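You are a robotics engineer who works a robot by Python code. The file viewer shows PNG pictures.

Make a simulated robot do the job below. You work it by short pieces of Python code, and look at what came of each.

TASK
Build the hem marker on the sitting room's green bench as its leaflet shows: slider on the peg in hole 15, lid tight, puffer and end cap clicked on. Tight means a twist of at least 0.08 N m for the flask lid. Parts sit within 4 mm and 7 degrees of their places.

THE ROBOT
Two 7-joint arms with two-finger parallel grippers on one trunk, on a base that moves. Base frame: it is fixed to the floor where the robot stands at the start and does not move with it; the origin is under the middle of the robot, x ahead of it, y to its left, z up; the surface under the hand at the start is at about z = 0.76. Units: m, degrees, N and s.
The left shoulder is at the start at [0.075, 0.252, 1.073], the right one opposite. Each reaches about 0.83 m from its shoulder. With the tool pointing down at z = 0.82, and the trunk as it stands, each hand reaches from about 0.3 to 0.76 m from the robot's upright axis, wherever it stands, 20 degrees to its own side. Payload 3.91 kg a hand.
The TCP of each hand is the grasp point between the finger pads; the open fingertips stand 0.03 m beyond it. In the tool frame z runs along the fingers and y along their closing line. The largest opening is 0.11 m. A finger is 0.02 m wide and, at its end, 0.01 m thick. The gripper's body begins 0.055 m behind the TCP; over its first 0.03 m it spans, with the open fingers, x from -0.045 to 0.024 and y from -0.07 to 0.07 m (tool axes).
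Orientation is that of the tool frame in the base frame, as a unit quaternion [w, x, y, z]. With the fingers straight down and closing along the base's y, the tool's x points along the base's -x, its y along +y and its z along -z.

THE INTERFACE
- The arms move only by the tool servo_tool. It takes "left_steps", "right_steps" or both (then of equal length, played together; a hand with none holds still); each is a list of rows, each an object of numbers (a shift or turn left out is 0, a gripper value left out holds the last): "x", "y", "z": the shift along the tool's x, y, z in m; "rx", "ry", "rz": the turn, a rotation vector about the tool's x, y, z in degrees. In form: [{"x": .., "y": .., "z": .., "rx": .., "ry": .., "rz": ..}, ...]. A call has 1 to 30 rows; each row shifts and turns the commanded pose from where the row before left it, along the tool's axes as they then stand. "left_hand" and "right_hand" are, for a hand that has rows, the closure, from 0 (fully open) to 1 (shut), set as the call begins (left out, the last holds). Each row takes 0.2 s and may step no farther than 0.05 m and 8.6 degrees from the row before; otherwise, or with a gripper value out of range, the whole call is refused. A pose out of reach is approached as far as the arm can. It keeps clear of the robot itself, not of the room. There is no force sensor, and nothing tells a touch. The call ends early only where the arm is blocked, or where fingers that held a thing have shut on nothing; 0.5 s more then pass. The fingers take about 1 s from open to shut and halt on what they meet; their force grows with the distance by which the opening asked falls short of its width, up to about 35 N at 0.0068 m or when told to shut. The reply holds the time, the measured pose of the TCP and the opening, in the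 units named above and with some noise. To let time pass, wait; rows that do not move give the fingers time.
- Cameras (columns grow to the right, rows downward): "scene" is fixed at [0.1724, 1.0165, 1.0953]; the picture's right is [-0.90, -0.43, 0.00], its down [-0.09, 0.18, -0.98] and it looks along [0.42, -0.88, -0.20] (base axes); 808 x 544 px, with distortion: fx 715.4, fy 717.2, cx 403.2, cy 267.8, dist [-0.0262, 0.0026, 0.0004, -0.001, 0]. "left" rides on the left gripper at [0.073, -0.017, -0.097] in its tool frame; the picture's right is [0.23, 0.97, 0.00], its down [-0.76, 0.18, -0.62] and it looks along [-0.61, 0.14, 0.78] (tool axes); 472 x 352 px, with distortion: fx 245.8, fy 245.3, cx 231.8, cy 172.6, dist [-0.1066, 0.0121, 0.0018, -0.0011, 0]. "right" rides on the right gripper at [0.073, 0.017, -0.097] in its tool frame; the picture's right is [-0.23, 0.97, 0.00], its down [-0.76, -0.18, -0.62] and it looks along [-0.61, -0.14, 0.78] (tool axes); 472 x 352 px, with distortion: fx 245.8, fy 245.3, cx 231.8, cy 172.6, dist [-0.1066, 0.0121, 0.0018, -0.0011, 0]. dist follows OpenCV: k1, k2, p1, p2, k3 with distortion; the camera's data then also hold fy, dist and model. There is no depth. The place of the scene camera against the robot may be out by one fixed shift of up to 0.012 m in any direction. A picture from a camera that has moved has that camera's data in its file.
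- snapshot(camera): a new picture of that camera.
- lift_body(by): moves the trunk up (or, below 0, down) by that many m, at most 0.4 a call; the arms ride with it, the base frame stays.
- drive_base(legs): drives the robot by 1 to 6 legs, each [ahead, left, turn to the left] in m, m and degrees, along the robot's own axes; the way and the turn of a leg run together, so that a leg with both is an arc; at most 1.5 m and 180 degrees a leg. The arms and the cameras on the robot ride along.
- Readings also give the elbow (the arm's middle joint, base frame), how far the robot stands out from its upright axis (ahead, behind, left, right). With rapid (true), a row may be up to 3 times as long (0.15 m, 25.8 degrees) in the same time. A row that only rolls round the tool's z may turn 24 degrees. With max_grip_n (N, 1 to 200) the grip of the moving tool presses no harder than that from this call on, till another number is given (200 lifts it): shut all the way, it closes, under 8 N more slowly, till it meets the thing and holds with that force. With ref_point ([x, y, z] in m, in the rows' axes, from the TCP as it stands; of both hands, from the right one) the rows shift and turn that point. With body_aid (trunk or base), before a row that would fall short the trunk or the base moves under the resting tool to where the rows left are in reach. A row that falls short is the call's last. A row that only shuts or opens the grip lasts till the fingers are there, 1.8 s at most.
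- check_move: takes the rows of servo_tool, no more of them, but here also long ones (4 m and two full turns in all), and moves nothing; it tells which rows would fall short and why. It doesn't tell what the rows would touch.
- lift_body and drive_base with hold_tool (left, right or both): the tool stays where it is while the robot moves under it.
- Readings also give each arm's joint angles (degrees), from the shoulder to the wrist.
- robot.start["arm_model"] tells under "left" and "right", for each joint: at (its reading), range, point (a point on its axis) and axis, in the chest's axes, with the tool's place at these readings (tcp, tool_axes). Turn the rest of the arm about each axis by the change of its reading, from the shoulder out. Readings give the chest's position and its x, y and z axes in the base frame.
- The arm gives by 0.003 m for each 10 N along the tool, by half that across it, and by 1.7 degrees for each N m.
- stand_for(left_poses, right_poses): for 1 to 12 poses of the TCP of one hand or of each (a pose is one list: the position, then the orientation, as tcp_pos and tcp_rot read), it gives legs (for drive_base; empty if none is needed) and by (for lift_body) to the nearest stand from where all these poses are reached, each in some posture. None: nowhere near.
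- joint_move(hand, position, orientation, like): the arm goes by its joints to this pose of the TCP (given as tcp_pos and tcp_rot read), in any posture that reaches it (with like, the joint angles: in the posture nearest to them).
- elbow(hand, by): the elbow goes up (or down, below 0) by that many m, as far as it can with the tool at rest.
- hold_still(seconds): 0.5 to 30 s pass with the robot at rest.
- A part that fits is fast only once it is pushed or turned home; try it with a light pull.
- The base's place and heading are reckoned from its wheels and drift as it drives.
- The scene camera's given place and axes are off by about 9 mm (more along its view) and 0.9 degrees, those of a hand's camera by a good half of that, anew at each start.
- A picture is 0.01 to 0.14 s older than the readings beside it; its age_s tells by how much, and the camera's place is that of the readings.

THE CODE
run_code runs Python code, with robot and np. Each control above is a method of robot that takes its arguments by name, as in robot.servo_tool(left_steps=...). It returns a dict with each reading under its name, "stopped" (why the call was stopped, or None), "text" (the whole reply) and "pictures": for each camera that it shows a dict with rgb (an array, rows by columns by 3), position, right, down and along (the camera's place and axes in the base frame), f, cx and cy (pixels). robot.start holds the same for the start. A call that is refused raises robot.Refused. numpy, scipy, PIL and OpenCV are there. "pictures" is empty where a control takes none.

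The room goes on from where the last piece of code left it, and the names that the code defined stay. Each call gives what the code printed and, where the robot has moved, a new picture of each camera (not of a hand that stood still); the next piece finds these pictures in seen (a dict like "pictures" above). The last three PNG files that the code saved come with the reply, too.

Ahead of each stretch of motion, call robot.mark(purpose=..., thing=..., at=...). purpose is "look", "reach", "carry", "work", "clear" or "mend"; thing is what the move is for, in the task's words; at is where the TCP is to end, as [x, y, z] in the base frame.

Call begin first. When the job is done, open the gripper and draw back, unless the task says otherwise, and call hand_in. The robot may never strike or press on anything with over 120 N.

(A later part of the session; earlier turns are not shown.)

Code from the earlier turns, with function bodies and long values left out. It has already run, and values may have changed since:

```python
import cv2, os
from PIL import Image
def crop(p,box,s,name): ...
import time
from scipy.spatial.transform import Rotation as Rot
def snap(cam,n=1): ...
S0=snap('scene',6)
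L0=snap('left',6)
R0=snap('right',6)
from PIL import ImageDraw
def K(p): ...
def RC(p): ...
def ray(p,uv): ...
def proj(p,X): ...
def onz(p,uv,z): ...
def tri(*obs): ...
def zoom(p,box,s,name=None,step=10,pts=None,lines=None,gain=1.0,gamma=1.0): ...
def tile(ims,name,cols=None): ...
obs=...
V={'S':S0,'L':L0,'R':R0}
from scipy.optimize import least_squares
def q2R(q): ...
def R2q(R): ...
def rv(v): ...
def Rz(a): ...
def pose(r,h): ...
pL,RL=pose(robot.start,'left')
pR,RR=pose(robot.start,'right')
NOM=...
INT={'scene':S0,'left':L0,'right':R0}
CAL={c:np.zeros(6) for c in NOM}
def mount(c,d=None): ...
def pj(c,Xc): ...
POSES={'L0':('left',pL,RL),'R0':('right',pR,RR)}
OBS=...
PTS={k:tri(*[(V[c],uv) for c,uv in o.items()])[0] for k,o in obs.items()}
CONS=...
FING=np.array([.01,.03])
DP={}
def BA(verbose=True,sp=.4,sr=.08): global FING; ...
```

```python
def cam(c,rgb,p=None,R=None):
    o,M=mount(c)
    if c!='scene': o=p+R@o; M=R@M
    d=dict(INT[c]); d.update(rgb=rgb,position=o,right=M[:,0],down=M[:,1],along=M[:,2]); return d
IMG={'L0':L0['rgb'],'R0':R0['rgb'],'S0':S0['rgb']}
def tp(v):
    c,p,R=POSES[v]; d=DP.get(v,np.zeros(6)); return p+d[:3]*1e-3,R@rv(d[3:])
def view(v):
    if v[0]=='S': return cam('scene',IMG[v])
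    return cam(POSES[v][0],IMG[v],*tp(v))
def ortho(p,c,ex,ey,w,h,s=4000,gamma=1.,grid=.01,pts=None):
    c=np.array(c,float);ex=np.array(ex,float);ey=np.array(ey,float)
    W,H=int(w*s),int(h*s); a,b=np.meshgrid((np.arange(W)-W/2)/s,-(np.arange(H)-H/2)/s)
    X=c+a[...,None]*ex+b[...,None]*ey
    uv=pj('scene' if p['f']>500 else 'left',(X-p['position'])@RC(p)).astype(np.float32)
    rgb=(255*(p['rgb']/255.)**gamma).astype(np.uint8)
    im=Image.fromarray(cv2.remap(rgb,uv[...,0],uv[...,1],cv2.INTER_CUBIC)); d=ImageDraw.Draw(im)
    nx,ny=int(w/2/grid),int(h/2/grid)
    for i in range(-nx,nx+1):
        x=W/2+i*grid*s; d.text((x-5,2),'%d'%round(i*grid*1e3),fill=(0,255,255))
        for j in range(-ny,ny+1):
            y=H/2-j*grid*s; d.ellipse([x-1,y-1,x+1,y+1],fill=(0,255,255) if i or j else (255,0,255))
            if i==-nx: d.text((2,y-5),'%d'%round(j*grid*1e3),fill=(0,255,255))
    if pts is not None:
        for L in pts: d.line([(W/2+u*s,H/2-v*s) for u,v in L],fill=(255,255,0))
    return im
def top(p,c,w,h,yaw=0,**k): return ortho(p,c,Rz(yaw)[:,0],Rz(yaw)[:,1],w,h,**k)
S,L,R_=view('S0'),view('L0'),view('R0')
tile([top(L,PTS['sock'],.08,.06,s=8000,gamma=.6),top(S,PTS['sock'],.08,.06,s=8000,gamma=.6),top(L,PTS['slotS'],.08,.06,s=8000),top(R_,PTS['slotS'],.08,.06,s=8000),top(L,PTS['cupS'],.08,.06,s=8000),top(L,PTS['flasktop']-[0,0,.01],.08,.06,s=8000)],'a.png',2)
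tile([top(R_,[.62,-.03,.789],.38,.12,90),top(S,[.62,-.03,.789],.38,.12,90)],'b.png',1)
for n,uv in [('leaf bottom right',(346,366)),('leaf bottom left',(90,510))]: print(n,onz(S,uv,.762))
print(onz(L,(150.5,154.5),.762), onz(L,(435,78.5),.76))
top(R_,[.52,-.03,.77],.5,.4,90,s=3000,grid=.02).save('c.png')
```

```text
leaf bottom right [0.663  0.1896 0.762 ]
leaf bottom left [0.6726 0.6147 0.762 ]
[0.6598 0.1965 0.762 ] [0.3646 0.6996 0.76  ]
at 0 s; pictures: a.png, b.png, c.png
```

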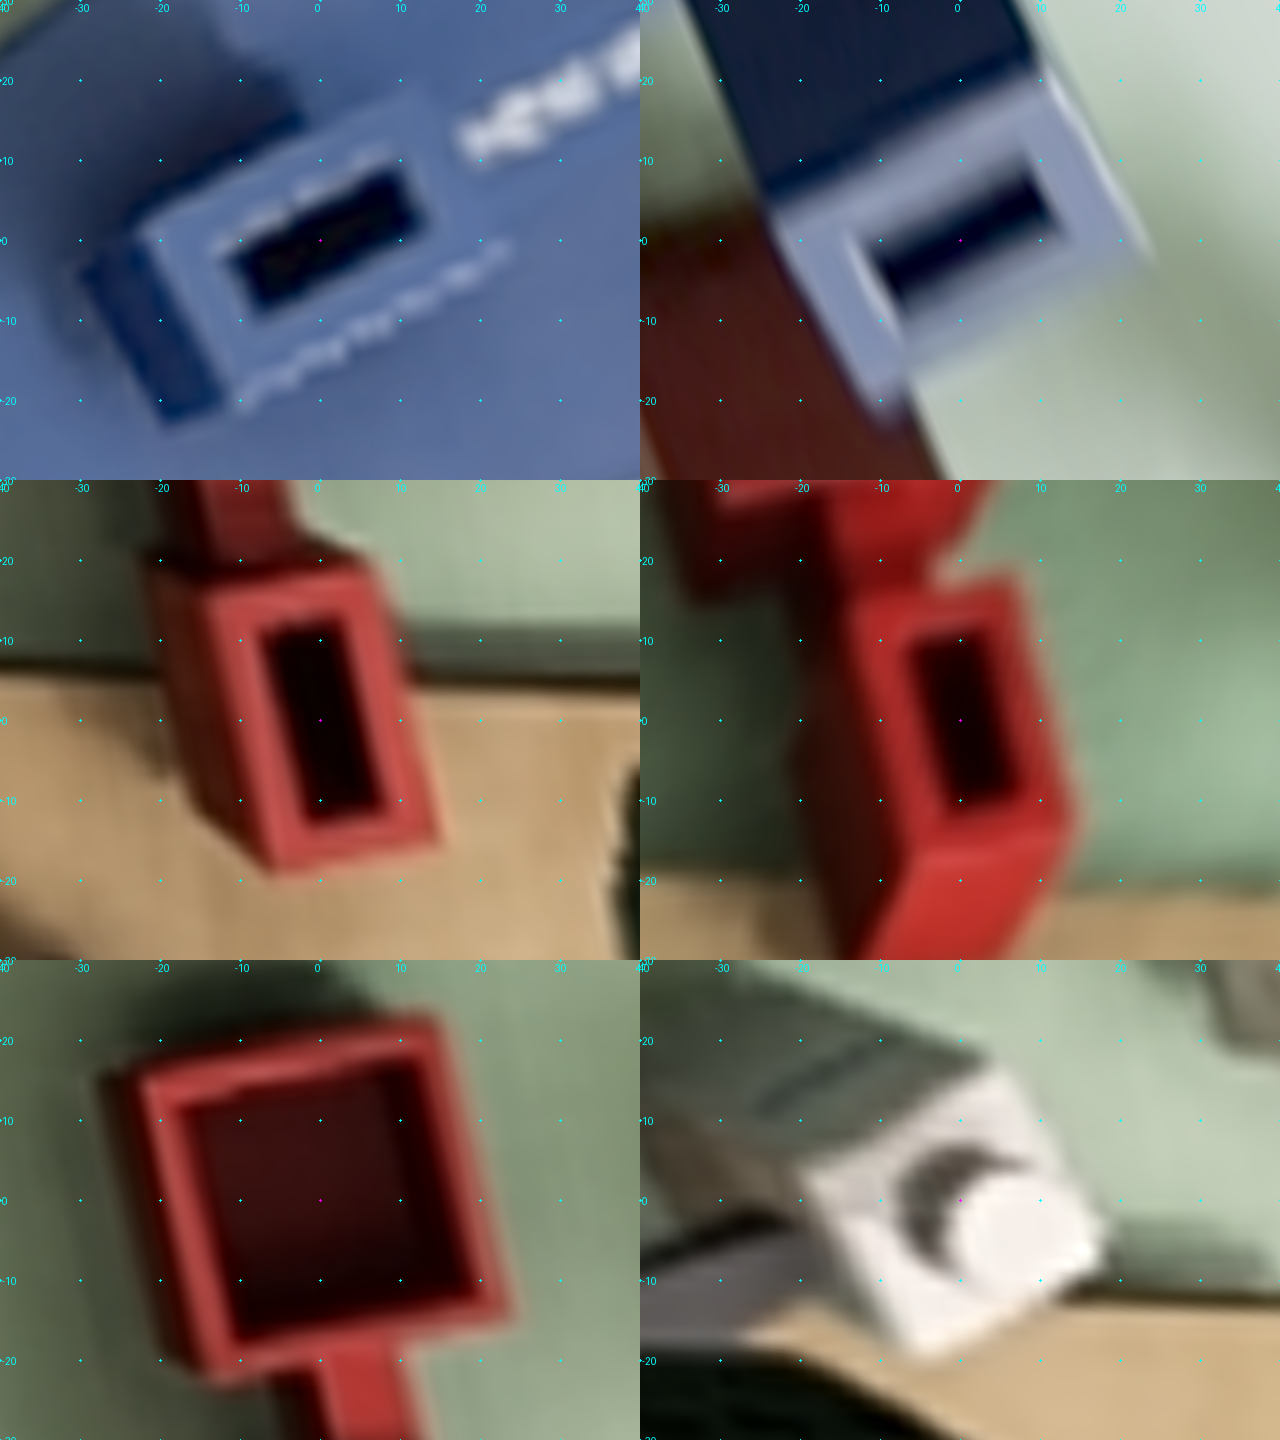

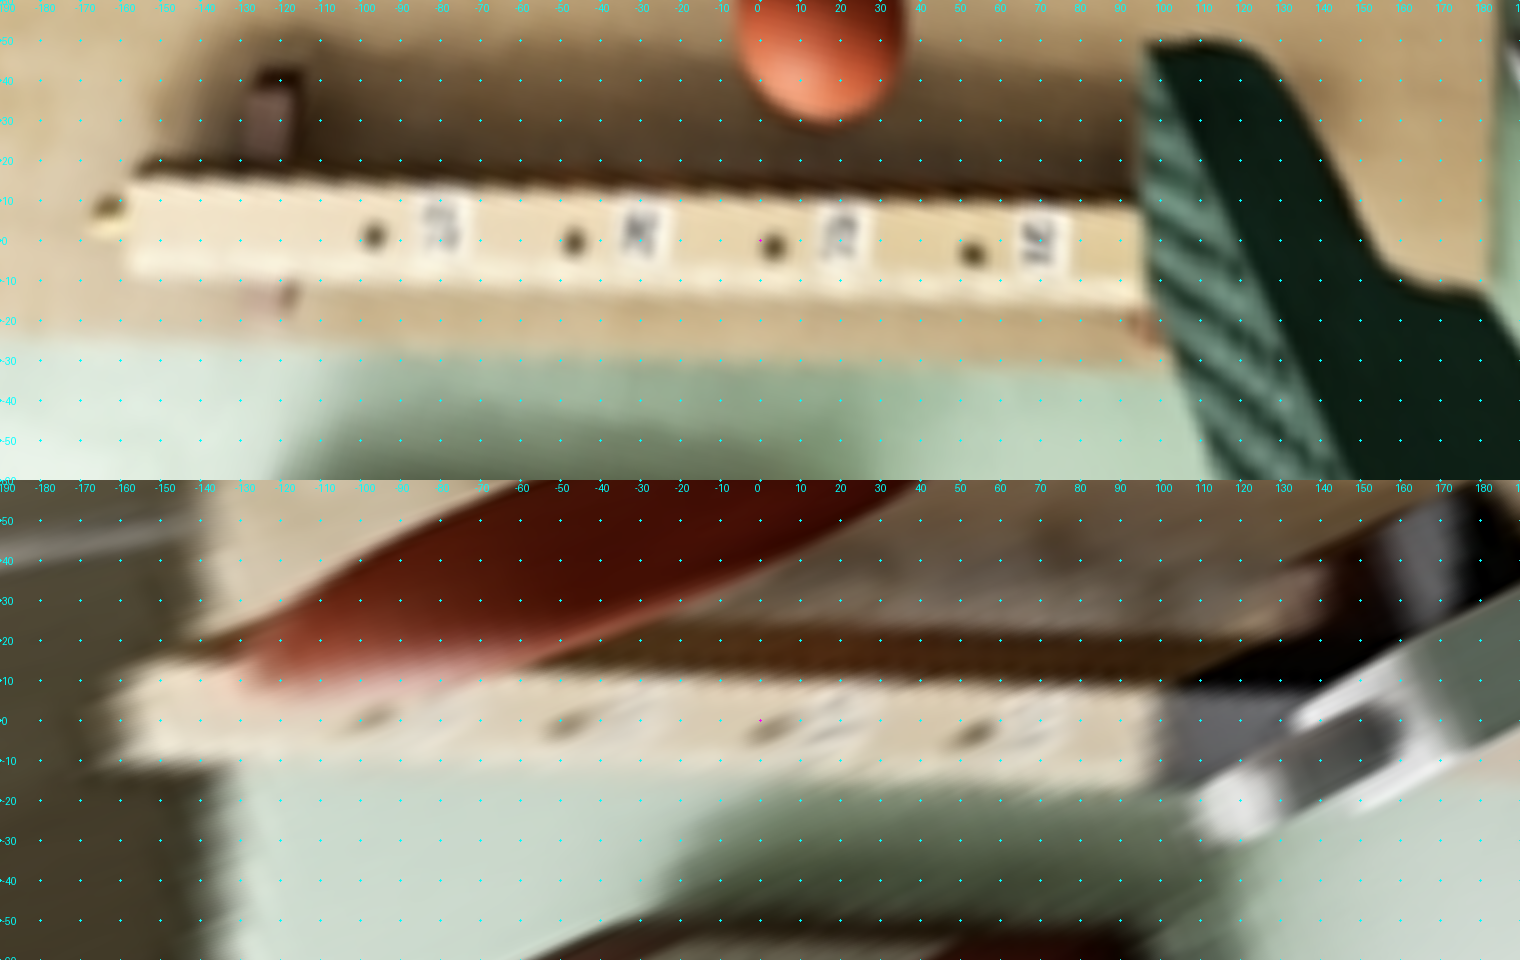

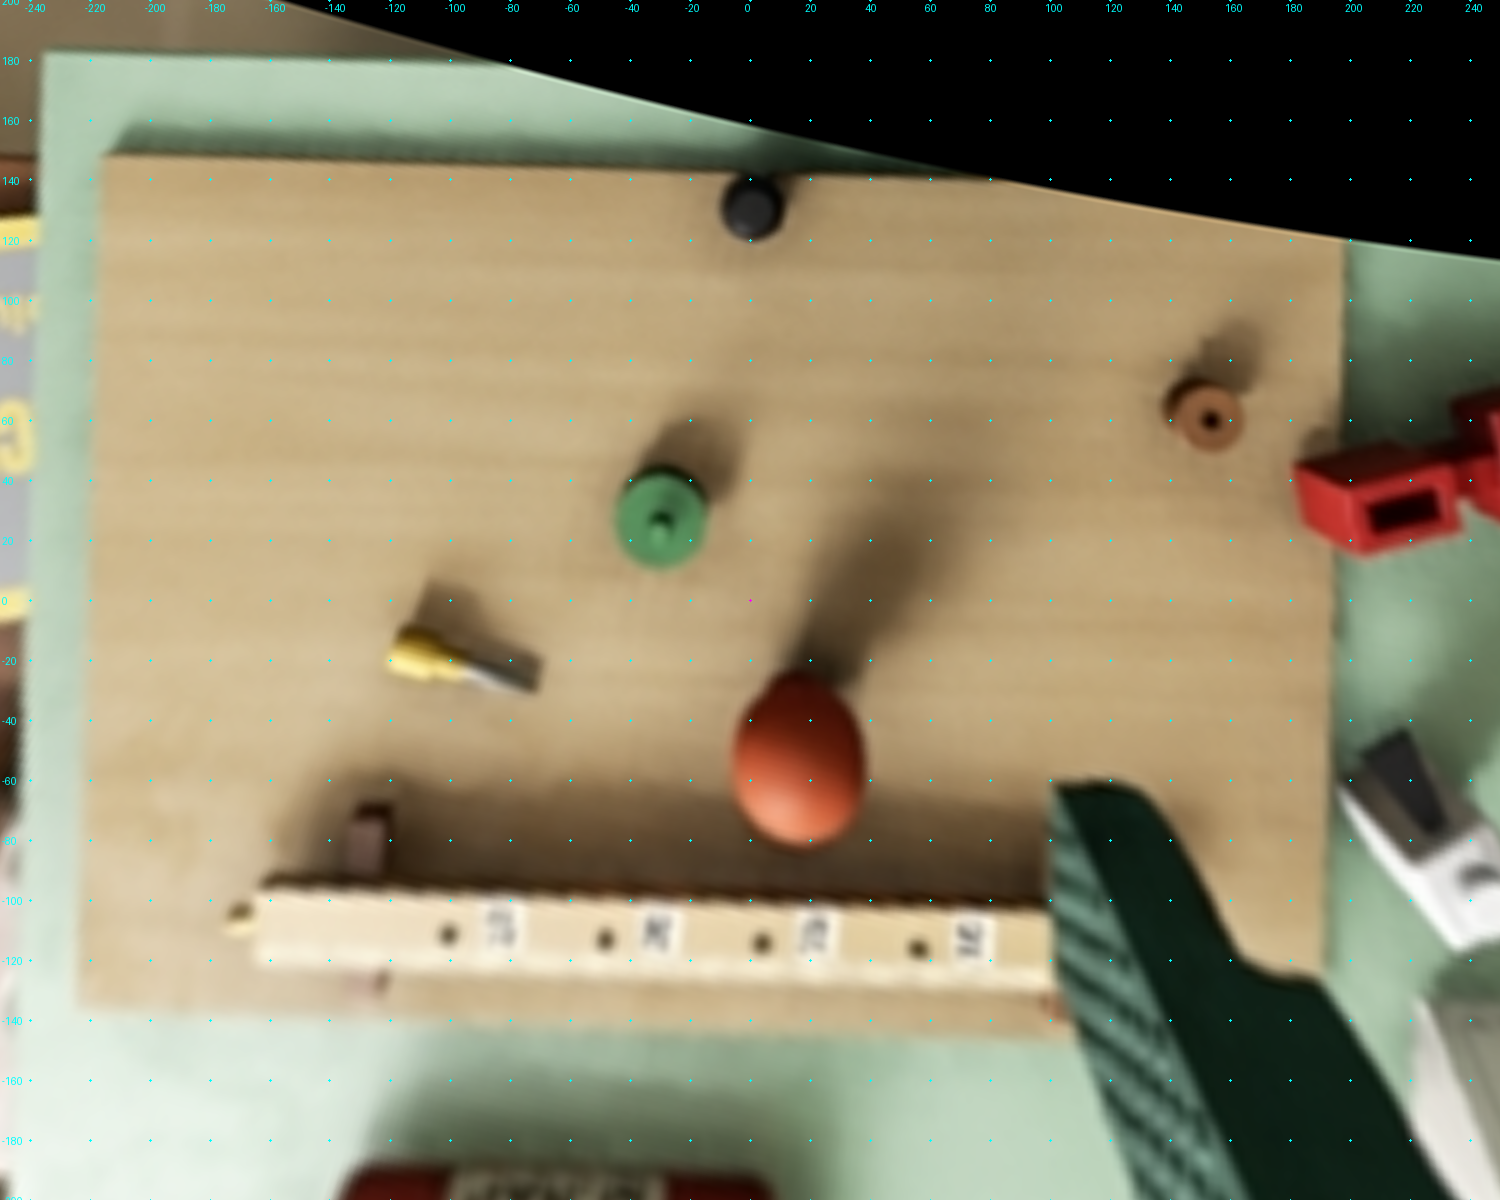

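```python
AM=robot.start['arm_model']
def fk(h,q):
    m=AM[h];R=np.eye(3);t=np.zeros(3);js=[]
    Rs=Rot.from_rotvec(np.array(m['axis'])*np.radians(np.array(q)-m['at'])[:,None]).as_matrix()
    for i in range(7):
        p=np.array(m['point'][i]);js.append(R@p+t)
        t=R@(p-Rs[i]@p)+t;R=R@Rs[i]
    return R@m['tcp']+t,R@np.array(m['tool_axes']).T,js
CH=(np.array(robot.start['chest position']),np.array(robot.start['chest axes']).T)
p,R,_=fk('left',AM['left']['at']);print(CH[0]+CH[1]@p,CH[1]@R)
def ik(h,p,R,ch,q0=None,n=8,allsol=False):
    rg=np.array(AM[h]['range']);mid=rg.mean(1);hw=(rg[:,1]-rg[:,0])/2
    pc=ch[1].T@(np.array(p)-ch[0]);Rc=ch[1].T@R;out=[]
    rs=np.random.RandomState(0)
    def f(q):
        a,B,_=fk(h,q);return np.r_[(a-pc)*1000,np.degrees(Rot.from_matrix(B.T@Rc).as_rotvec())*3,((q-mid)/hw)**4*.8]
    for i in range(n):
        s=least_squares(f,np.clip(q0,rg[:,0]+.1,rg[:,1]-.1) if (q0 is not None and i==0) else mid+hw*rs.uniform(-.7,.7,7),bounds=(rg[:,0],rg[:,1]),max_nfev=40)
        out.append((s.cost,np.linalg.norm(s.fun[:6]),s.x,ch[0]+ch[1]@fk(h,s.x)[2][3]))
    out.sort(key=lambda a:a[0]);return out if allsol else out[0]
R0d=np.diag([-1.,1,-1])
def ori(head,tilt=0,flip=False):
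    # fingers point down, tilted by tilt toward heading; camera behind (low side) unless flip
    return Rz(head)@rv([0,-tilt,0])@R0d@(Rz(180) if flip else np.eye(3))
def ony(p,uv,p0,n):
    o,d=ray(p,uv);n=np.array(n,float);return o+d*((np.array(p0)-o)@n)/(d@n)
for uv in [(624.5,44),(610,38),(600,45),(587,48.5),(633.5,31),(616,20)]:
    print(uv,[RR.T@(ony(S,uv,pR+[0,y,0],[0,1,0])-pR) for y in (0.005,.03)])
sk=PTS['sock']
tests=[('right','postpickA',[.622,-.04,.8],ori(88,35)),('right','postplaceA',[sk[0],sk[1],.93],ori(119,55,True)),
('right','postpickB',[.622,-.0,.8],ori(88,45,True)),('right','postplaceB',[sk[0],sk[1],.89],ori(119,45)),
('right','pegpick',[.53,-.15,.795],ori(70,35)),('right','pegplace',[.465,.34,.925],ori(119,42)),
('right','sliderpick',[.48,.17,.8],ori(102,40)),('right','slidertop',[.44,.365,1.13],ori(29,45)),
('left','flaskplace',[.5,.397,.985],ori(29,-15)),('left','lid',[.5,.397,1.0],ori(29,0)),('left','lidpick',[.49,-.06,.8],ori(-15,0)),('right','lid',[.5,.397,1.0],ori(29,0))]
t=time.time()
for dy in (0,.12):
    print('dy',dy)
    for h,n,p,R in tests:
        c,e,q,el=ik(h,p,R,(CH[0]+[0,dy,0],CH[1]),q0=AM[h]['at'],n=3);print(h,n,round(e,1),q.round(),el.round(2))
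print(time.time()-t)
```

```text
[0.4024 0.3143 1.0996] [[-1.0001 -0.0001  0.0002]
 [-0.0001  1.      0.    ]
 [-0.0002  0.0001 -1.0001]]
(624.5, 44) [array([ 0.0838,  0.0048, -0.0967]), array([ 0.088 ,  0.0298, -0.0941])]
(610, 38) [array([ 0.0637,  0.0049, -0.1059]), array([ 0.0683,  0.0299, -0.1031])]
(600, 45) [array([ 0.0502,  0.0049, -0.0973]), array([ 0.0551,  0.0299, -0.0947])]
(587, 48.5) [array([ 0.0321,  0.0049, -0.0935]), array([ 0.0374,  0.0299, -0.091 ])]
(633.5, 31) [array([ 0.0953,  0.0048, -0.1133]), array([ 0.0991,  0.0298, -0.1104])]
(616, 20) [array([ 0.0711,  0.0049, -0.1295]), array([ 0.0755,  0.0298, -0.1262])]
dy 0
right postpickA 0.0 [108.  22. -87.  68. -75.  58. 129.] [ 0.39 -0.35  1.  ]
right postplaceA 39.1 [116. -23. -90.  49. -50.  46. -63.] [ 0.37 -0.09  1.04]
right postpickB 0.0 [100.  19. -76.  65. -76.  57. -55.] [ 0.38 -0.33  0.96]
right postplaceB 48.8 [113. -23. -90.  51. -64.  47. 125.] [ 0.37 -0.09  1.03]
right pegpick 0.0 [  72.   40.  -45.  106. -109.   73.  156.] [ 0.27 -0.45  0.88]
right pegplace 35.7 [119. -23. -90.  48. -59.  55. 124.] [ 0.37 -0.09  1.06]
right sliderpick 0.0 [105.   2. -91.  76. -83.  50. 144.] [ 0.4  -0.24  0.98]
right slidertop 61.1 [ 155.  -23.  -90.   70. -100.   57. -108.] [ 0.32 -0.09  1.24]
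left flaskplace 0.0 [-18. 125.  46.  87. 124. -92.  51.] [0.25 0.51 1.2 ]
left lid 0.0 [ -8. 123.  41.  99. 114. -83.  58.] [0.22 0.52 1.21]
left lidpick 0.0 [113.   2. -94.  81.  82. -85.  65.] [0.41 0.24 1.02]
right lid 139.3 [ 134.  -23.  -90.   57.  -81.   60. -128.] [ 0.36 -0.09  1.14]
dy 0.12
right postpickA 0.0 [102.  35. -77.  71. -75.  67. 119.] [ 0.35 -0.3   0.98]
right postplaceA 0.0 [114.  -9. -85.  62. -53.  58. -61.] [ 0.4  -0.05  1.03]
right postpickB 0.0 [ 98.  33. -74.  70. -69.  62. -65.] [ 0.35 -0.29  0.97]
right postplaceB 0.0 [113. -12. -86.  60. -65.  62. 124.] [ 0.39 -0.03  1.03]
right pegpick 0.0 [ 90.  63. -71. 102. -84.  56. 140.] [ 0.23 -0.41  0.99]
right pegplace 0.0 [113.  -9. -77.  63. -72.  71. 128.] [ 0.4  -0.05  1.03]
right sliderpick 0.0 [108.  22. -94.  93. -78.  48. 139.] [ 0.39 -0.23  1.  ]
right slidertop 0.0 [ 149.  -17.  -80.   79. -107.   81. -108.] [ 0.35 -0.    1.22]
left flaskplace 0.0 [ 137.   51.  -96.   94.  -65.  100. -105.] [0.3  0.61 1.13]
left lid 0.0 [-18. 132.  56. 104. 115. -82.  76.] [0.27 0.6  1.22]
left lidpick 0.0 [112. -21. -93.  50.  82. -85.  58.] [0.37 0.22 1.02]
right lid 60.3 [ 137.  -23.  -90.   51.  -77.   79. -134.] [0.36 0.03 1.15]
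2.78088116645813
at 0 s; pictures: none, as the robot has not moved
```

```python
lp=[list(map(float,p))+R2q(R) for h,n,p,R in tests if h=='left']
rp=[list(map(float,p))+R2q(R) for h,n,p,R in tests if h=='right' and n!='lid']
r=robot.stand_for(left_poses=lp,right_poses=rp);print(r['text'])
for dy in (.13,.27):
    print('dy',dy)
    for h,n,p,R in tests+[('right','flaskplace',[.5,.397,.985],ori(29,-15)),('left','capplace',[.449,.369,1.105],ori(29,0)),('right','capplace',[.449,.369,1.105],ori(29,0)),('left','puffpick',[.556,-.016,.82],ori(-15,0)),('left','flaskpick',[.585,.187,.825],ori(29,15))]:
        c,e,q,el=ik(h,p,R,(CH[0]+[0,dy,0],CH[1]),q0=AM[h]['at'],n=2);print(h,n,round(e,1),q.round(),el.round(2))
print('wheel',onz(S,(745,535),.1),'stool',onz(S,(622,508),.45),onz(S,(622,508),.35),'low table',onz(S,(668,343),.45),onz(S,(650,480),0))
zoom(S,(480,280,808,544),4,'a.png',step=20,gamma=.6)
```

```text
legs: None
by: None
dy 0.13
right postpickA 0.0 [ 97.  35. -68.  71. -81.  72. 119.] [ 0.34 -0.29  0.96]
right postplaceA 0.0 [114.  -7. -85.  65. -54.  58. -60.] [ 0.4  -0.05  1.03]
right postpickB 0.0 [ 98.  34. -74.  70. -69.  62. -66.] [ 0.35 -0.28  0.97]
right postplaceB 0.0 [ 144.  -22. -137.   63. -163.  -47.  -95.] [0.36 0.02 1.17]
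right pegpick 0.0 [ 78.  61. -55. 101. -87.  62. 138.] [ 0.22 -0.4   0.96]
right pegplace 0.0 [ 150.  -20. -138.   65. -162.  -51.  -94.] [0.36 0.01 1.2 ]
right sliderpick 0.0 [ 98.  23. -81.  94. -87.  58. 140.] [ 0.37 -0.23  0.95]
right slidertop 0.0 [ 149.  -15.  -80.   82. -107.   81. -107.] [ 0.35 -0.    1.22]
left flaskplace 0.0 [ 136.   50.  -94.   95.  -65.  100. -104.] [0.31 0.62 1.13]
left lid 0.0 [-18. 134.  56. 104. 115. -82.  77.] [0.28 0.61 1.22]
left lidpick 2.3 [110. -23. -90.  48.  79. -86.  57.] [0.36 0.22 1.02]
right lid 54.0 [ 137.  -23.  -90.   51.  -77.   81. -135.] [0.36 0.04 1.15]
right flaskplace 79.1 [ 134.  -23.  -90.   47.  -70.   86. -137.] [0.36 0.04 1.14]
left capplace 0.0 [-10. 134.  66. 106. 125. -94.  83.] [0.25 0.6  1.26]
right capplace 35.1 [ 153.  -23.  -90.   50.  -61.   90. -134.] [0.33 0.04 1.23]
left puffpick 0.0 [114. -22. -91.  36.  85. -86.  43.] [0.37 0.23 1.04]
left flaskpick 0.0 [  94.   10.  -61.   83.   43. -107.   86.] [0.38 0.41 0.93]
dy 0.27
right postpickA 0.0 [ 95.  44. -62.  62. -77.  80. 102.] [ 0.31 -0.19  0.97]
right postplaceA 0.0 [106.  16. -76.  89. -62.  64. -55.] [ 0.39 -0.04  0.99]
right postpickB 0.0 [ 96.  44. -69.  62. -63.  73. -81.] [ 0.32 -0.19  0.97]
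right postplaceB 0.0 [106.  14. -78.  89. -72.  67. 129.] [ 0.4  -0.03  0.99]
right pegpick 0.0 [ 75.  69. -49.  85. -73.  68. 114.] [ 0.19 -0.28  0.98]
right pegplace 0.0 [114.  17. -81.  89. -65.  69. 128.] [ 0.4  -0.05  1.04]
right sliderpick 0.0 [ 93.  43. -74. 102. -80.  63. 126.] [ 0.31 -0.19  0.96]
right slidertop 0.0 [ 144.    8.  -76.  109. -106.   86. -104.] [0.38 0.   1.21]
left flaskplace 0.1 [128.  32. -83.  92. -69. 100. -87.] [0.37 0.67 1.11]
left lid 0.1 [133.  32. -85. 100. 102. -99.  99.] [0.37 0.67 1.14]
left lidpick 92.4 [108. -23. -90.  55.  74. -66.  64.] [0.36 0.36 1.  ]
right lid 0.0 [ 139.  -11.  -93.   62.  -72.   93. -136.] [0.38 0.11 1.17]
right flaskplace 0.0 [ 136.  -22.  -98.   39.  -63.  105. -148.] [0.37 0.17 1.15]
left capplace 0.0 [ 150.   28.  -87.   99.  118. -101.  104.] [0.35 0.65 1.22]
right capplace 0.0 [ 150.   -5.  -87.   70.  -63.   99. -130.] [0.36 0.08 1.23]
left puffpick 79.7 [112. -23. -90.  46.  79. -68.  55.] [0.37 0.36 1.03]
left flaskpick 0.0 [  94.  -16.  -55.   57.   28. -104.   82.] [0.36 0.41 0.95]
wheel [ 0.1227 -0.7701  0.1   ] stool [ 0.3307 -0.1455  0.45  ] [ 0.3557 -0.3265  0.35  ] low table [ 0.3632 -1.1552  0.45  ] [ 0.392  -1.1658  0.    ]
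at 0 s; pictures: scene, a.png
```

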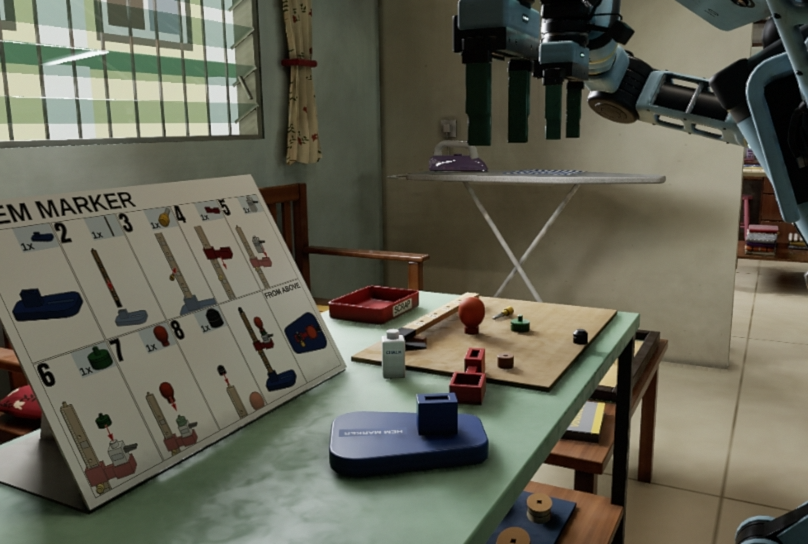

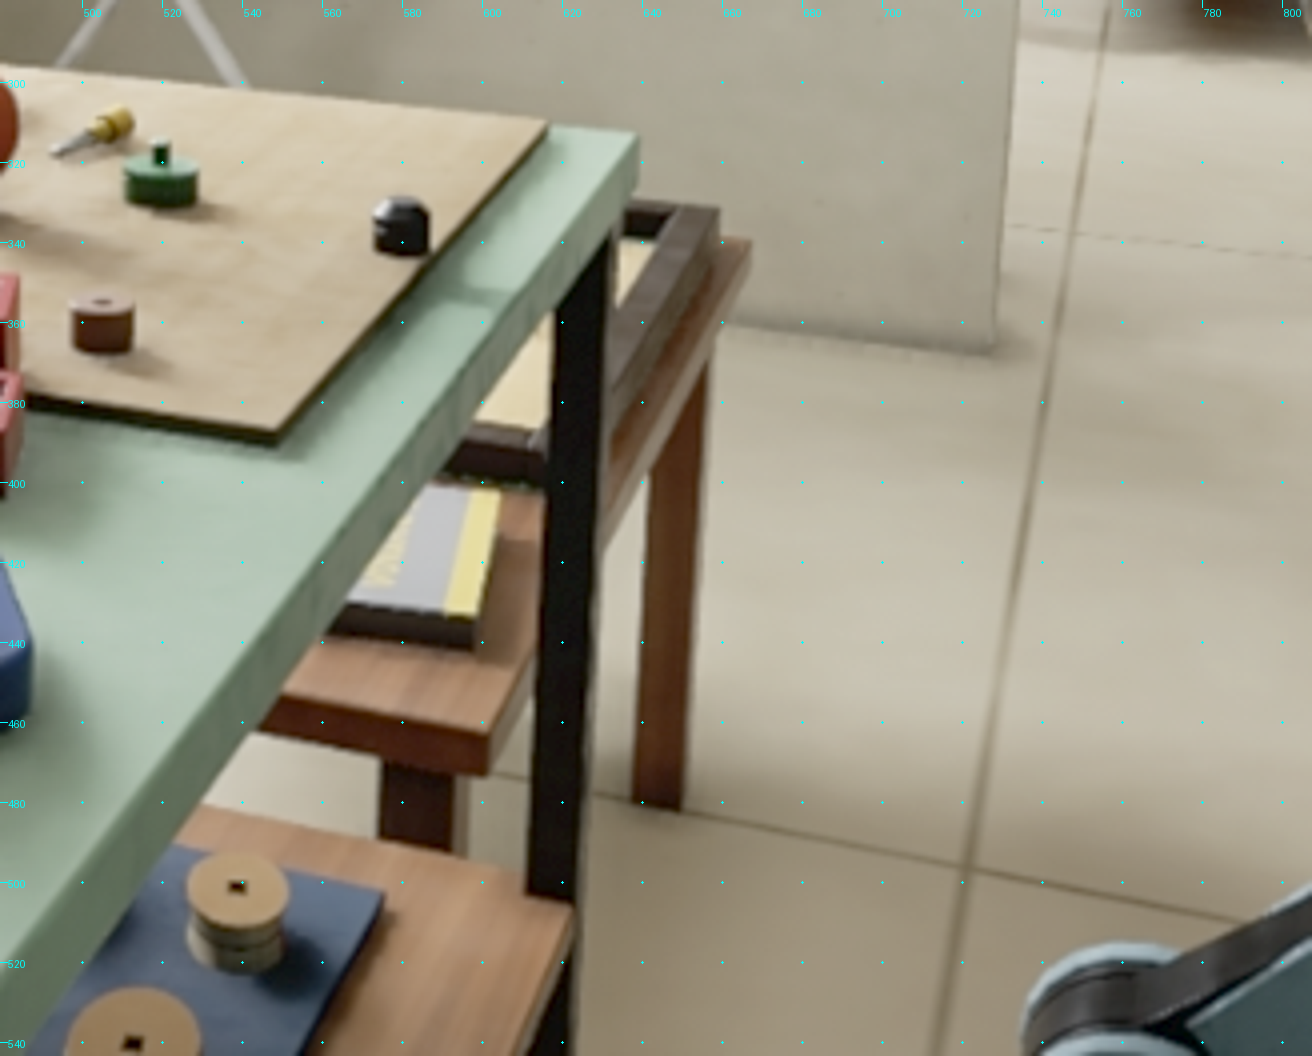

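```python
T2=[('right','postpickB',[.622,-.0,.8],ori(88,40,True)),('right','postplaceB',[sk[0],sk[1],.89],ori(119,50)),
('right','pegpick',[.53,-.15,.795],ori(70,35)),('right','pegplace',[.465,.34,.925],ori(119,42)),
('right','sliderpick',[.48,.17,.8],ori(102,40)),('right','slidertop',[.44,.365,1.12],ori(29,45)),('right','sliderlow',[.44,.365,.95],ori(29,45)),
('right','flaskpick',[.585,.187,.825],ori(28,8,True)),('right','flaskplace',[.5,.397,.985],ori(29,-8)),
('right','lid1',[.5,.397,1.0],ori(69,0)),('right','lid2',[.5,.397,1.0],ori(-11,0)),('right','capplace',[.449,.369,1.105],ori(10,0)),
('left','hold',[.44,.385,.805],ori(-61,65,True)),('left','hold2',[.44,.385,.805],ori(-61,50,True))]
lp=[list(map(float,p))+R2q(R) for h,n,p,R in T2 if h=='left']
rp=[list(map(float,p))+R2q(R) for h,n,p,R in T2 if h=='right']
print(robot.stand_for(left_poses=lp,right_poses=rp)['text'])
print(robot.stand_for(right_poses=rp)['text'])
for dy in (.30,.35):
    print('dy',dy)
    for h,n,p,R in T2:
        c,e,q,el=ik(h,p,R,(CH[0]+[0,dy,0],CH[1]),q0=AM[h]['at'],n=4);print(h,n,round(e,1),q.round(),el.round(2))
```

```text
legs: [[0.0, 0.15, 0.0], [0.0, 0.0, 30.0]]
by: 0.0
legs: [[0.0, 0.075, 0.0], [0.0, 0.0, 60.0]]
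by: 0.0
dy 0.3
right postpickB 0.0 [100.  45. -75.  61. -63.  74. -82.] [ 0.32 -0.17  0.99]
right postplaceB 0.0 [108.  20. -83.  92. -62.  61. 122.] [ 0.39 -0.04  1.  ]
right pegpick 0.0 [ 90.  72. -70.  80. -63.  65. 106.] [ 0.19 -0.26  1.02]
right pegplace 0.0 [120.  22. -89.  93. -57.  64. 123.] [ 0.4  -0.05  1.07]
right sliderpick 0.0 [100.  48. -84. 102. -72.  59. 121.] [ 0.3  -0.18  0.99]
right slidertop 0.0 [ 143.   13.  -76.  115. -107.   86. -104.] [0.38 0.   1.2 ]
right sliderlow 0.0 [117.  13. -84. 124.  44. -89.  80.] [0.41 0.   1.05]
right flaskpick 0.0 [ 113.   27.  -89.   87. -101.   81.   33.] [ 0.38 -0.08  1.03]
right flaskplace 0.0 [ 138.  -10.  -96.   60.  -66.   96. -140.] [0.39 0.13 1.16]
right lid1 0.0 [ 160.  -12. -124.   69.  -38.   73.  172.] [0.34 0.14 1.26]
right lid2 0.0 [140.  -5. -94.  69. -71.  91. -95.] [0.39 0.11 1.18]
right capplace 0.0 [ 151.    0.  -88.   77.  -62.   98. -111.] [0.37 0.08 1.24]
left hold 0.0 [  45.   43.  -38.  127. -125.   40.  -12.] [0.16 0.76 0.83]
left hold2 0.0 [  61.   46.  -51.  129. -130.   55.    4.] [0.22 0.77 0.87]
dy 0.35
right postpickB 0.0 [103.  47. -79.  53. -58.  77. -90.] [ 0.31 -0.12  1.  ]
right postplaceB 0.0 [112.  28. -88.  97. -56.  60. 117.] [ 0.38 -0.03  1.02]
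right pegpick 0.0 [ 94.  72. -74.  70. -58.  69.  97.] [ 0.2  -0.21  1.02]
right pegplace 0.0 [119.  30. -88.  97. -57.  67. 121.] [ 0.38 -0.04  1.06]
right sliderpick 0.0 [ 99.  54. -82. 102. -69.  62. 114.] [ 0.28 -0.15  0.99]
right slidertop 0.0 [ 142.   22.  -74.  121. -105.   86. -106.] [0.37 0.   1.19]
right sliderlow 0.0 [108.  20. -76. 131.  42. -94.  72.] [0.39 0.01 1.01]
right flaskpick 0.0 [ 114.   34.  -89.   90. -100.   79.   29.] [ 0.37 -0.06  1.04]
right flaskplace 0.0 [ 139.   -0.  -97.   72.  -66.   95. -138.] [0.39 0.13 1.17]
right lid1 0.0 [ 133.    3.  -85.   79.  -80.   98. -172.] [0.4  0.11 1.14]
right lid2 0.0 [140.   4. -95.  79. -71.  90. -94.] [0.39 0.11 1.18]
right capplace 0.0 [ 150.    9.  -88.   85.  -62.   98. -111.] [0.37 0.08 1.24]
left hold 0.0 [  50.   36.  -46.  126. -137.   43.   -3.] [0.18 0.78 0.81]
left hold2 0.0 [  69.   39.  -61.  127. -137.   56.   13.] [0.25 0.79 0.86]
at 0 s; pictures: scene
```

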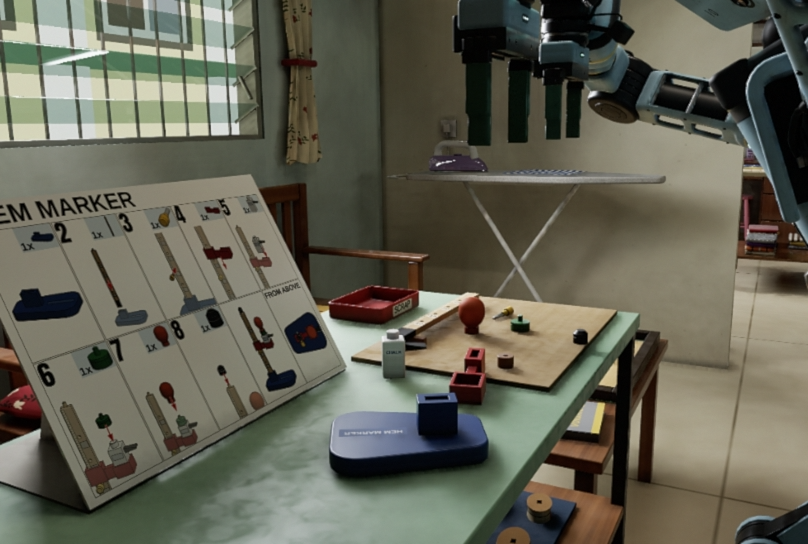

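```python
T2[0]=('right','postpickB',[.622,-.005,.8],ori(88,45,True));T2[1]=('right','postplaceB',[.457,.353,.9],ori(119,45));T2[-1]=('left','hold',[.44,.385,.805],ori(-61,70,True))
for dy in (.28,.33,.38):
    lp=[list(map(float,np.array(p)-[0,dy,0]))+R2q(R) for h,n,p,R in T2 if h=='left']
    rp=[list(map(float,np.array(p)-[0,dy,0]))+R2q(R) for h,n,p,R in T2 if h=='right']
    print(dy,robot.stand_for(left_poses=lp,right_poses=rp)['text'])
print('cabinet',onz(L,(471,71),0),onz(L,(378,195),0))
```

```text
0.28 legs: [[-0.075, 0.0, 0.0], [0.0, 0.0, 30.0]]
by: -0.1
0.33 legs: [[0.0, 0.0, 15.0]]
by: 0.1
0.38 legs: [[-0.075, -0.075, 0.0], [0.0, 0.0, 30.0]]
by: -0.1
cabinet [0.3182 1.5744 0.    ] [1.2252 1.5544 0.    ]
at 0 s; pictures: scene
```

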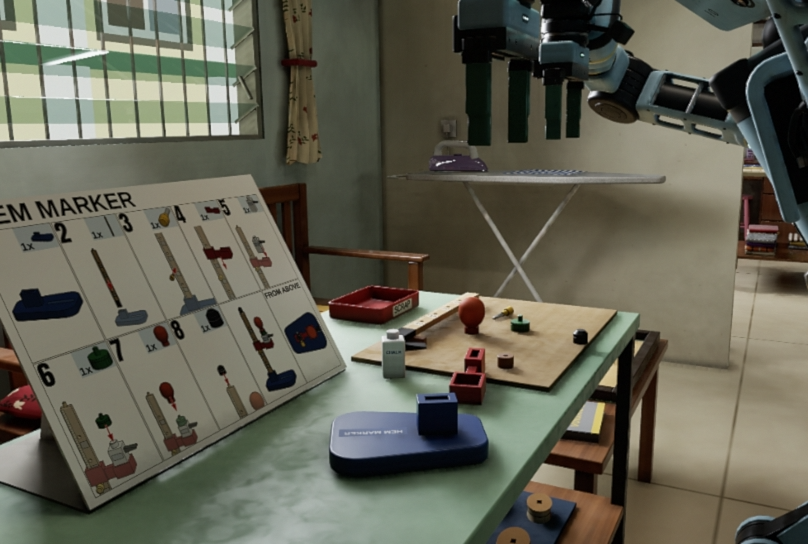

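```python
def sf(h,p,R,dx=0,dy=.33,turn=0):
    Q=Rz(-turn);a=[list(map(float,Q@(np.array(p)-[dx,dy,0])))+R2q(Q@R)]
    return robot.stand_for(**{h+'_poses':a})['text'].replace('\n',' ')
for h,n,p,R in T2: print(n,'|',sf(h,p,R),'|',sf(h,p,R,dy=.29,turn=8))
```

```text
postpickB | legs: [[0.0, 0.0, 15.0]] by: -0.2 | legs: [] by: -0.2
postplaceB | legs: [] by: 0.0 | legs: [] by: 0.0
pegpick | legs: [[0.0, -0.075, 0.0]] by: 0.0 | legs: [] by: 0.0
pegplace | legs: [] by: 0.0 | legs: [] by: 0.0
sliderpick | legs: [] by: 0.0 | legs: [] by: 0.0
slidertop | legs: [] by: 0.1 | legs: [] by: 0.1
sliderlow | legs: [] by: 0.0 | legs: [] by: 0.0
flaskpick | legs: [] by: 0.0 | legs: [] by: 0.0
flaskplace | legs: [[0.0, 0.0, 15.0]] by: 0.0 | legs: [[0.0, 0.0, 15.0]] by: 0.0
lid1 | legs: [[0.0, 0.075, 0.0]] by: 0.0 | legs: [[0.0, 0.075, 0.0]] by: 0.0
lid2 | legs: [[0.0, 0.075, 0.0]] by: 0.0 | legs: [[0.0, 0.075, 0.0]] by: 0.0
capplace | legs: [] by: 0.1 | legs: [] by: 0.0
hold | legs: [] by: 0.0 | legs: [] by: 0.0
hold | legs: [] by: 0.0 | legs: [] by: 0.0
at 0 s; pictures: scene
```

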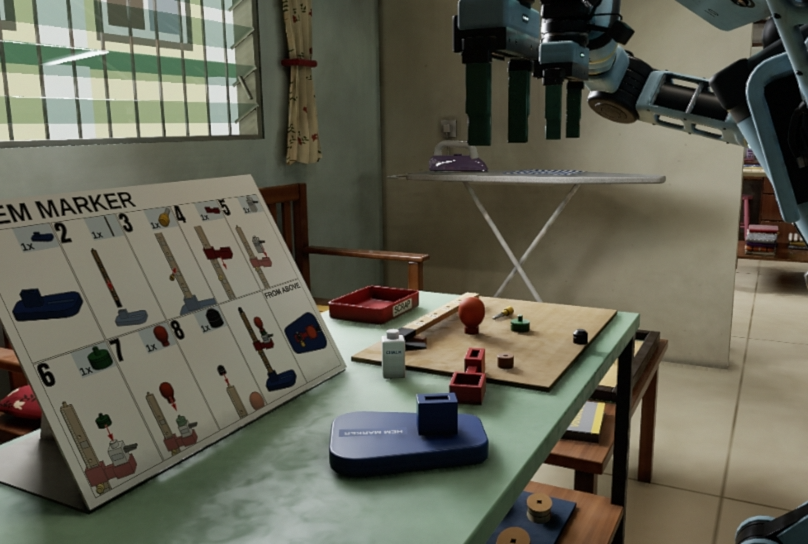

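```python
from scipy.spatial.transform import Slerp
CMD={'left':(pL.copy(),R0d.copy()),'right':(pR.copy(),R0d.copy())}
LAST=dict(robot.start)
def row(a,b):
    d=a[1].T@(b[0]-a[0]);w=np.degrees(Rot.from_matrix(a[1].T@b[1]).as_rotvec())
    return dict(zip(['x','y','z','rx','ry','rz'],map(float,np.r_[d,w])))
def dense(start,wps,ds=.04,da=8.,n=None,smooth=True):
    W=[start]+[(np.array(p,float),np.array(R,float)) for p,R in wps];T=[0]
    for a,b in zip(W,W[1:]):
        T.append(T[-1]+max(np.linalg.norm(b[0]-a[0])/ds,np.degrees(Rot.from_matrix(a[1].T@b[1]).magnitude())/da,1e-3))
    n=max(n or 1,int(np.ceil(T[-1]-1e-6)));ts=np.linspace(0,T[-1],n+1)
    P=np.stack([np.interp(ts,T,[w[0][i] for w in W]) for i in range(3)],1)
    Rs=Slerp(T,Rot.from_matrix([w[1] for w in W]))(ts).as_matrix()
    if smooth and n>3 and len(wps)>1: P[1:-1]=.25*P[:-2]+.5*P[1:-1]+.25*P[2:]
    return list(zip(P,Rs))
def rows(D): return [row(a,b) for a,b in zip(D,D[1:])]
def check(h,wps,off=(0,0,0)):
    W=[CMD[h]]+[(np.array(p,float)+off,R) for p,R in wps]
    try: print(robot.check_move(**{h+'_steps':rows(W)})['text'])
    except robot.Refused as e: print('refused',e)
def roll(R,a): return R@Rz(a)
Rp=ori(88.4,45,True)
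seq1=[([.55,.1,1.0],ori(-45,0)),([.622,-.005,.8],Rp),([.622,-.005,.86],Rp),([.57,.12,.95],Rz(10)@roll(Rp,60)),([.51,.24,.97],Rz(20)@roll(Rp,120)),([.457,.353,.97],ori(119,45)),([.457,.353,.9],ori(119,45)),([.5,.28,.97],ori(119,45)),([.53,-.15,.85],ori(70,35)),([.53,-.15,.795],ori(70,35)),([.465,.34,.925],ori(119,42)),([.48,.17,.8],ori(102,40)),([.44,.365,1.12],ori(29,45)),([.44,.365,.95],ori(29,45))]
seq2=[([.55,.2,1.0],ori(-75,0)),([.585,.187,.825],ori(28,8,True)),([.55,.28,1.0],ori(-60,0)),([.5,.397,1.03],ori(29,-8)),([.5,.397,.985],ori(29,-8)),([.49,-.06,.8],ori(29,0)),([.5,.397,1.04],ori(29,0)),([.5,.397,1.0],ori(65,0)),([.5,.397,1.0],ori(-15,0)),([.5,.397,1.08],ori(0,0)),([.449,.369,1.125],ori(10,0))]
for dy in (.3,.34):
    print(dy);check('right',seq1,(0,-dy,0));check('right',seq2,(0,-dy,0))
    check('left',[([.39,.55,.97],ori(-110,30,True)),([.41,.44,.83],ori(-61,70,True)),([.44,.385,.805],ori(-61,70,True))],(0,-dy,0))
```

```text
0.3
right hand would fall short: row 13, 14 (row 13: joint 1, 3, 7 at its end (1 is at the shoulder); short by 0.205 m and 41.0 degrees; another posture of the arm reaches the last pose; with body_aid the robot looks for a place from which the rows are in reach)
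every row is in reach
every row is in reach
0.34
right hand would fall short: row 13, 14 (row 13: joint 1, 3, 7 at its end (1 is at the shoulder); short by 0.199 m and 40.0 degrees; another posture of the arm reaches the last pose; with body_aid the robot looks for a place from which the rows are in reach)
right hand would fall short: row 11 (row 11: the arm would meet the robot's body; short by 0.018 m and 2.0 degrees; another posture of the arm reaches the last pose; with body_aid the robot looks for a place from which the rows are in reach)
every row is in reach
at 0 s; pictures: scene
```

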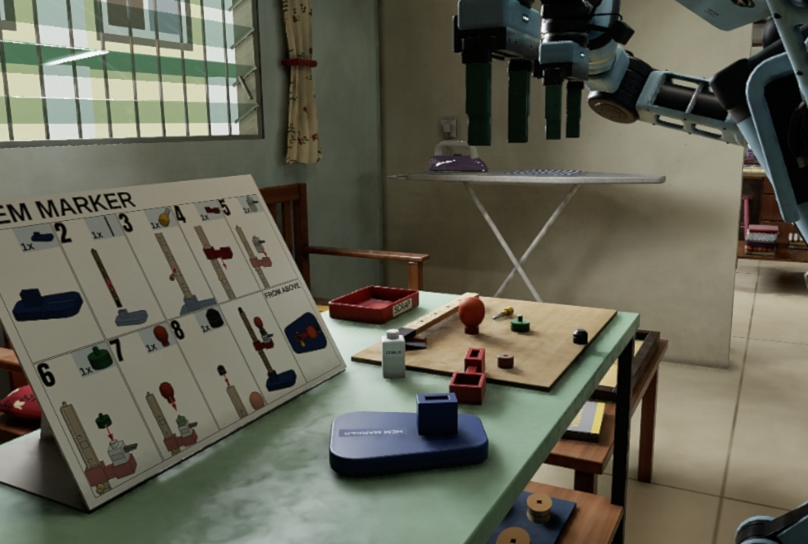

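```python
def report(r,hs):
    for h in hs:
        p,R=pose(r,h);print(h,'t',r['time'],'pos',p,'err mm',((p-CMD[h][0])*1e3).round(1),'deg',np.degrees(Rot.from_matrix(R@CMD[h][1].T).as_rotvec()).round(2),'w',r[h+'_grip_width'],'q',r[h+'_joint angles'])
    print('  stopped',r['stopped'],'chest',r['chest position'],'base',r['robot x, y, heading'])
def go(left=None,right=None,lw=None,rw=None,ds=.04,da=8.,n=None,quiet=False,**kw):
    global LAST
    W={h:w for h,w in (('left',left),('right',right)) if w is not None}
    N=max(len(dense(CMD[h],w,ds,da,n))-1 for h,w in W.items())
    D={h:dense(CMD[h],w,ds,da,N) for h,w in W.items()}
    for i in range(0,N,30):
        a={h+'_steps':rows(D[h][i:i+31]) for h in W}
        if i==0:
            if lw is not None:a['left_hand']=float(np.clip(1-lw/.11,0,1))
            if rw is not None:a['right_hand']=float(np.clip(1-rw/.11,0,1))
        r=robot.servo_tool(**a,**kw);LAST=r
        for h in W: CMD[h]=D[h][min(i+30,N)]
        if r['stopped']:
            print(r['text']);report(r,W);raise RuntimeError('stopped')
    if not quiet: report(r,W)
    return r
def keep(tag,cams='SLR',r=None):
    r=r or LAST
    for k,h in (('L','left'),('R','right')): ALLP[k+tag]=(h,)+pose(r,h);WID[k+tag]=r[h+'_grip_width']
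    for k in cams:
        c={'S':'scene','L':'left','R':'right'}[k];IMG[k+tag]=robot.snapshot(camera=c)['pictures'][c]['rgb']
ALLP=dict(POSES);WID={}
def tp(v):
    c,p,R=POSES.get(v,ALLP[v]); d=DP.get(v,np.zeros(6)); return p+d[:3]*1e-3,R@rv(d[3:])
def view(v):
    if v[0]=='S': return cam('scene',IMG[v])
    return cam(ALLP[v][0],IMG[v],*tp(v))
def mark(purpose,thing,at): robot.mark(purpose=purpose,thing=thing,at=[round(float(a),4) for a in at])
gp=np.array([.6222,-.005,.799])
mark('reach','post of the hem marker',gp)
pre=gp+np.array([0,-.03,.065])
r=go(right=[([.55,-.05,.98],Rz(-50)@rv([-20,0,0]).T@R0d),(pre,Rp)],rw=.05)
print(r['text'])
keep('1')
zoom(view('R1'),(0,0,472,260),3.2,'a.png',step=20)
top(view('R1'),[.622,.04,.789],.22,.1,88.4,s=7000).save('b.png')
```

```text
right t 3.3 pos [ 0.6203 -0.0343  0.8608] err mm [-1.9  0.7 -3.2] deg [ 0.08 -0.04  0.  ] w 0.05 q [103.2, 24.3, -71.8, 71.8, -75.5, 63.2, -51.4]
  stopped None chest [0.059, 0.0003, 1.0846] base [0.0015, 0.0023, -0.3]
time: 3.3
left_tcp_pos: [0.4021, 0.3136, 1.0985]
left_tcp_rot: [0.001, 0.0, 1.0, 0.0]
left_grip_width: 0.1097
left_joint angles: [12.6, 125.7, 42.2, 114.8, 128.0, -91.0, 44.1]
left_elbow: [0.1673, 0.5112, 1.264]
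right_tcp_pos: [0.6203, -0.0343, 0.8608]
right_tcp_rot: [-0.267, 0.662, 0.644, 0.275]
right_grip_width: 0.05
right_joint angles: [103.2, 24.3, -71.8, 71.8, -75.5, 63.2, -51.4]
right_elbow: [0.3791, -0.3621, 0.9833]
right joints allow a turn about the tool's z of: [270.0, -120.0]
trunk travel left (down, up): [-0.336, 0.178]
robot x, y, heading: [0.0015, 0.0023, -0.3]
stands out: [0.676, 0.309, 0.591, 0.441]
chest position: [0.059, 0.0003, 1.0846]
chest axes: [[0.8516, 0.0, -0.5241], [0.0, 1.0, 0.0], [0.5241, 0.0, 0.8516]]
at 3 s; pictures: scene, right, a.png, b.png
```

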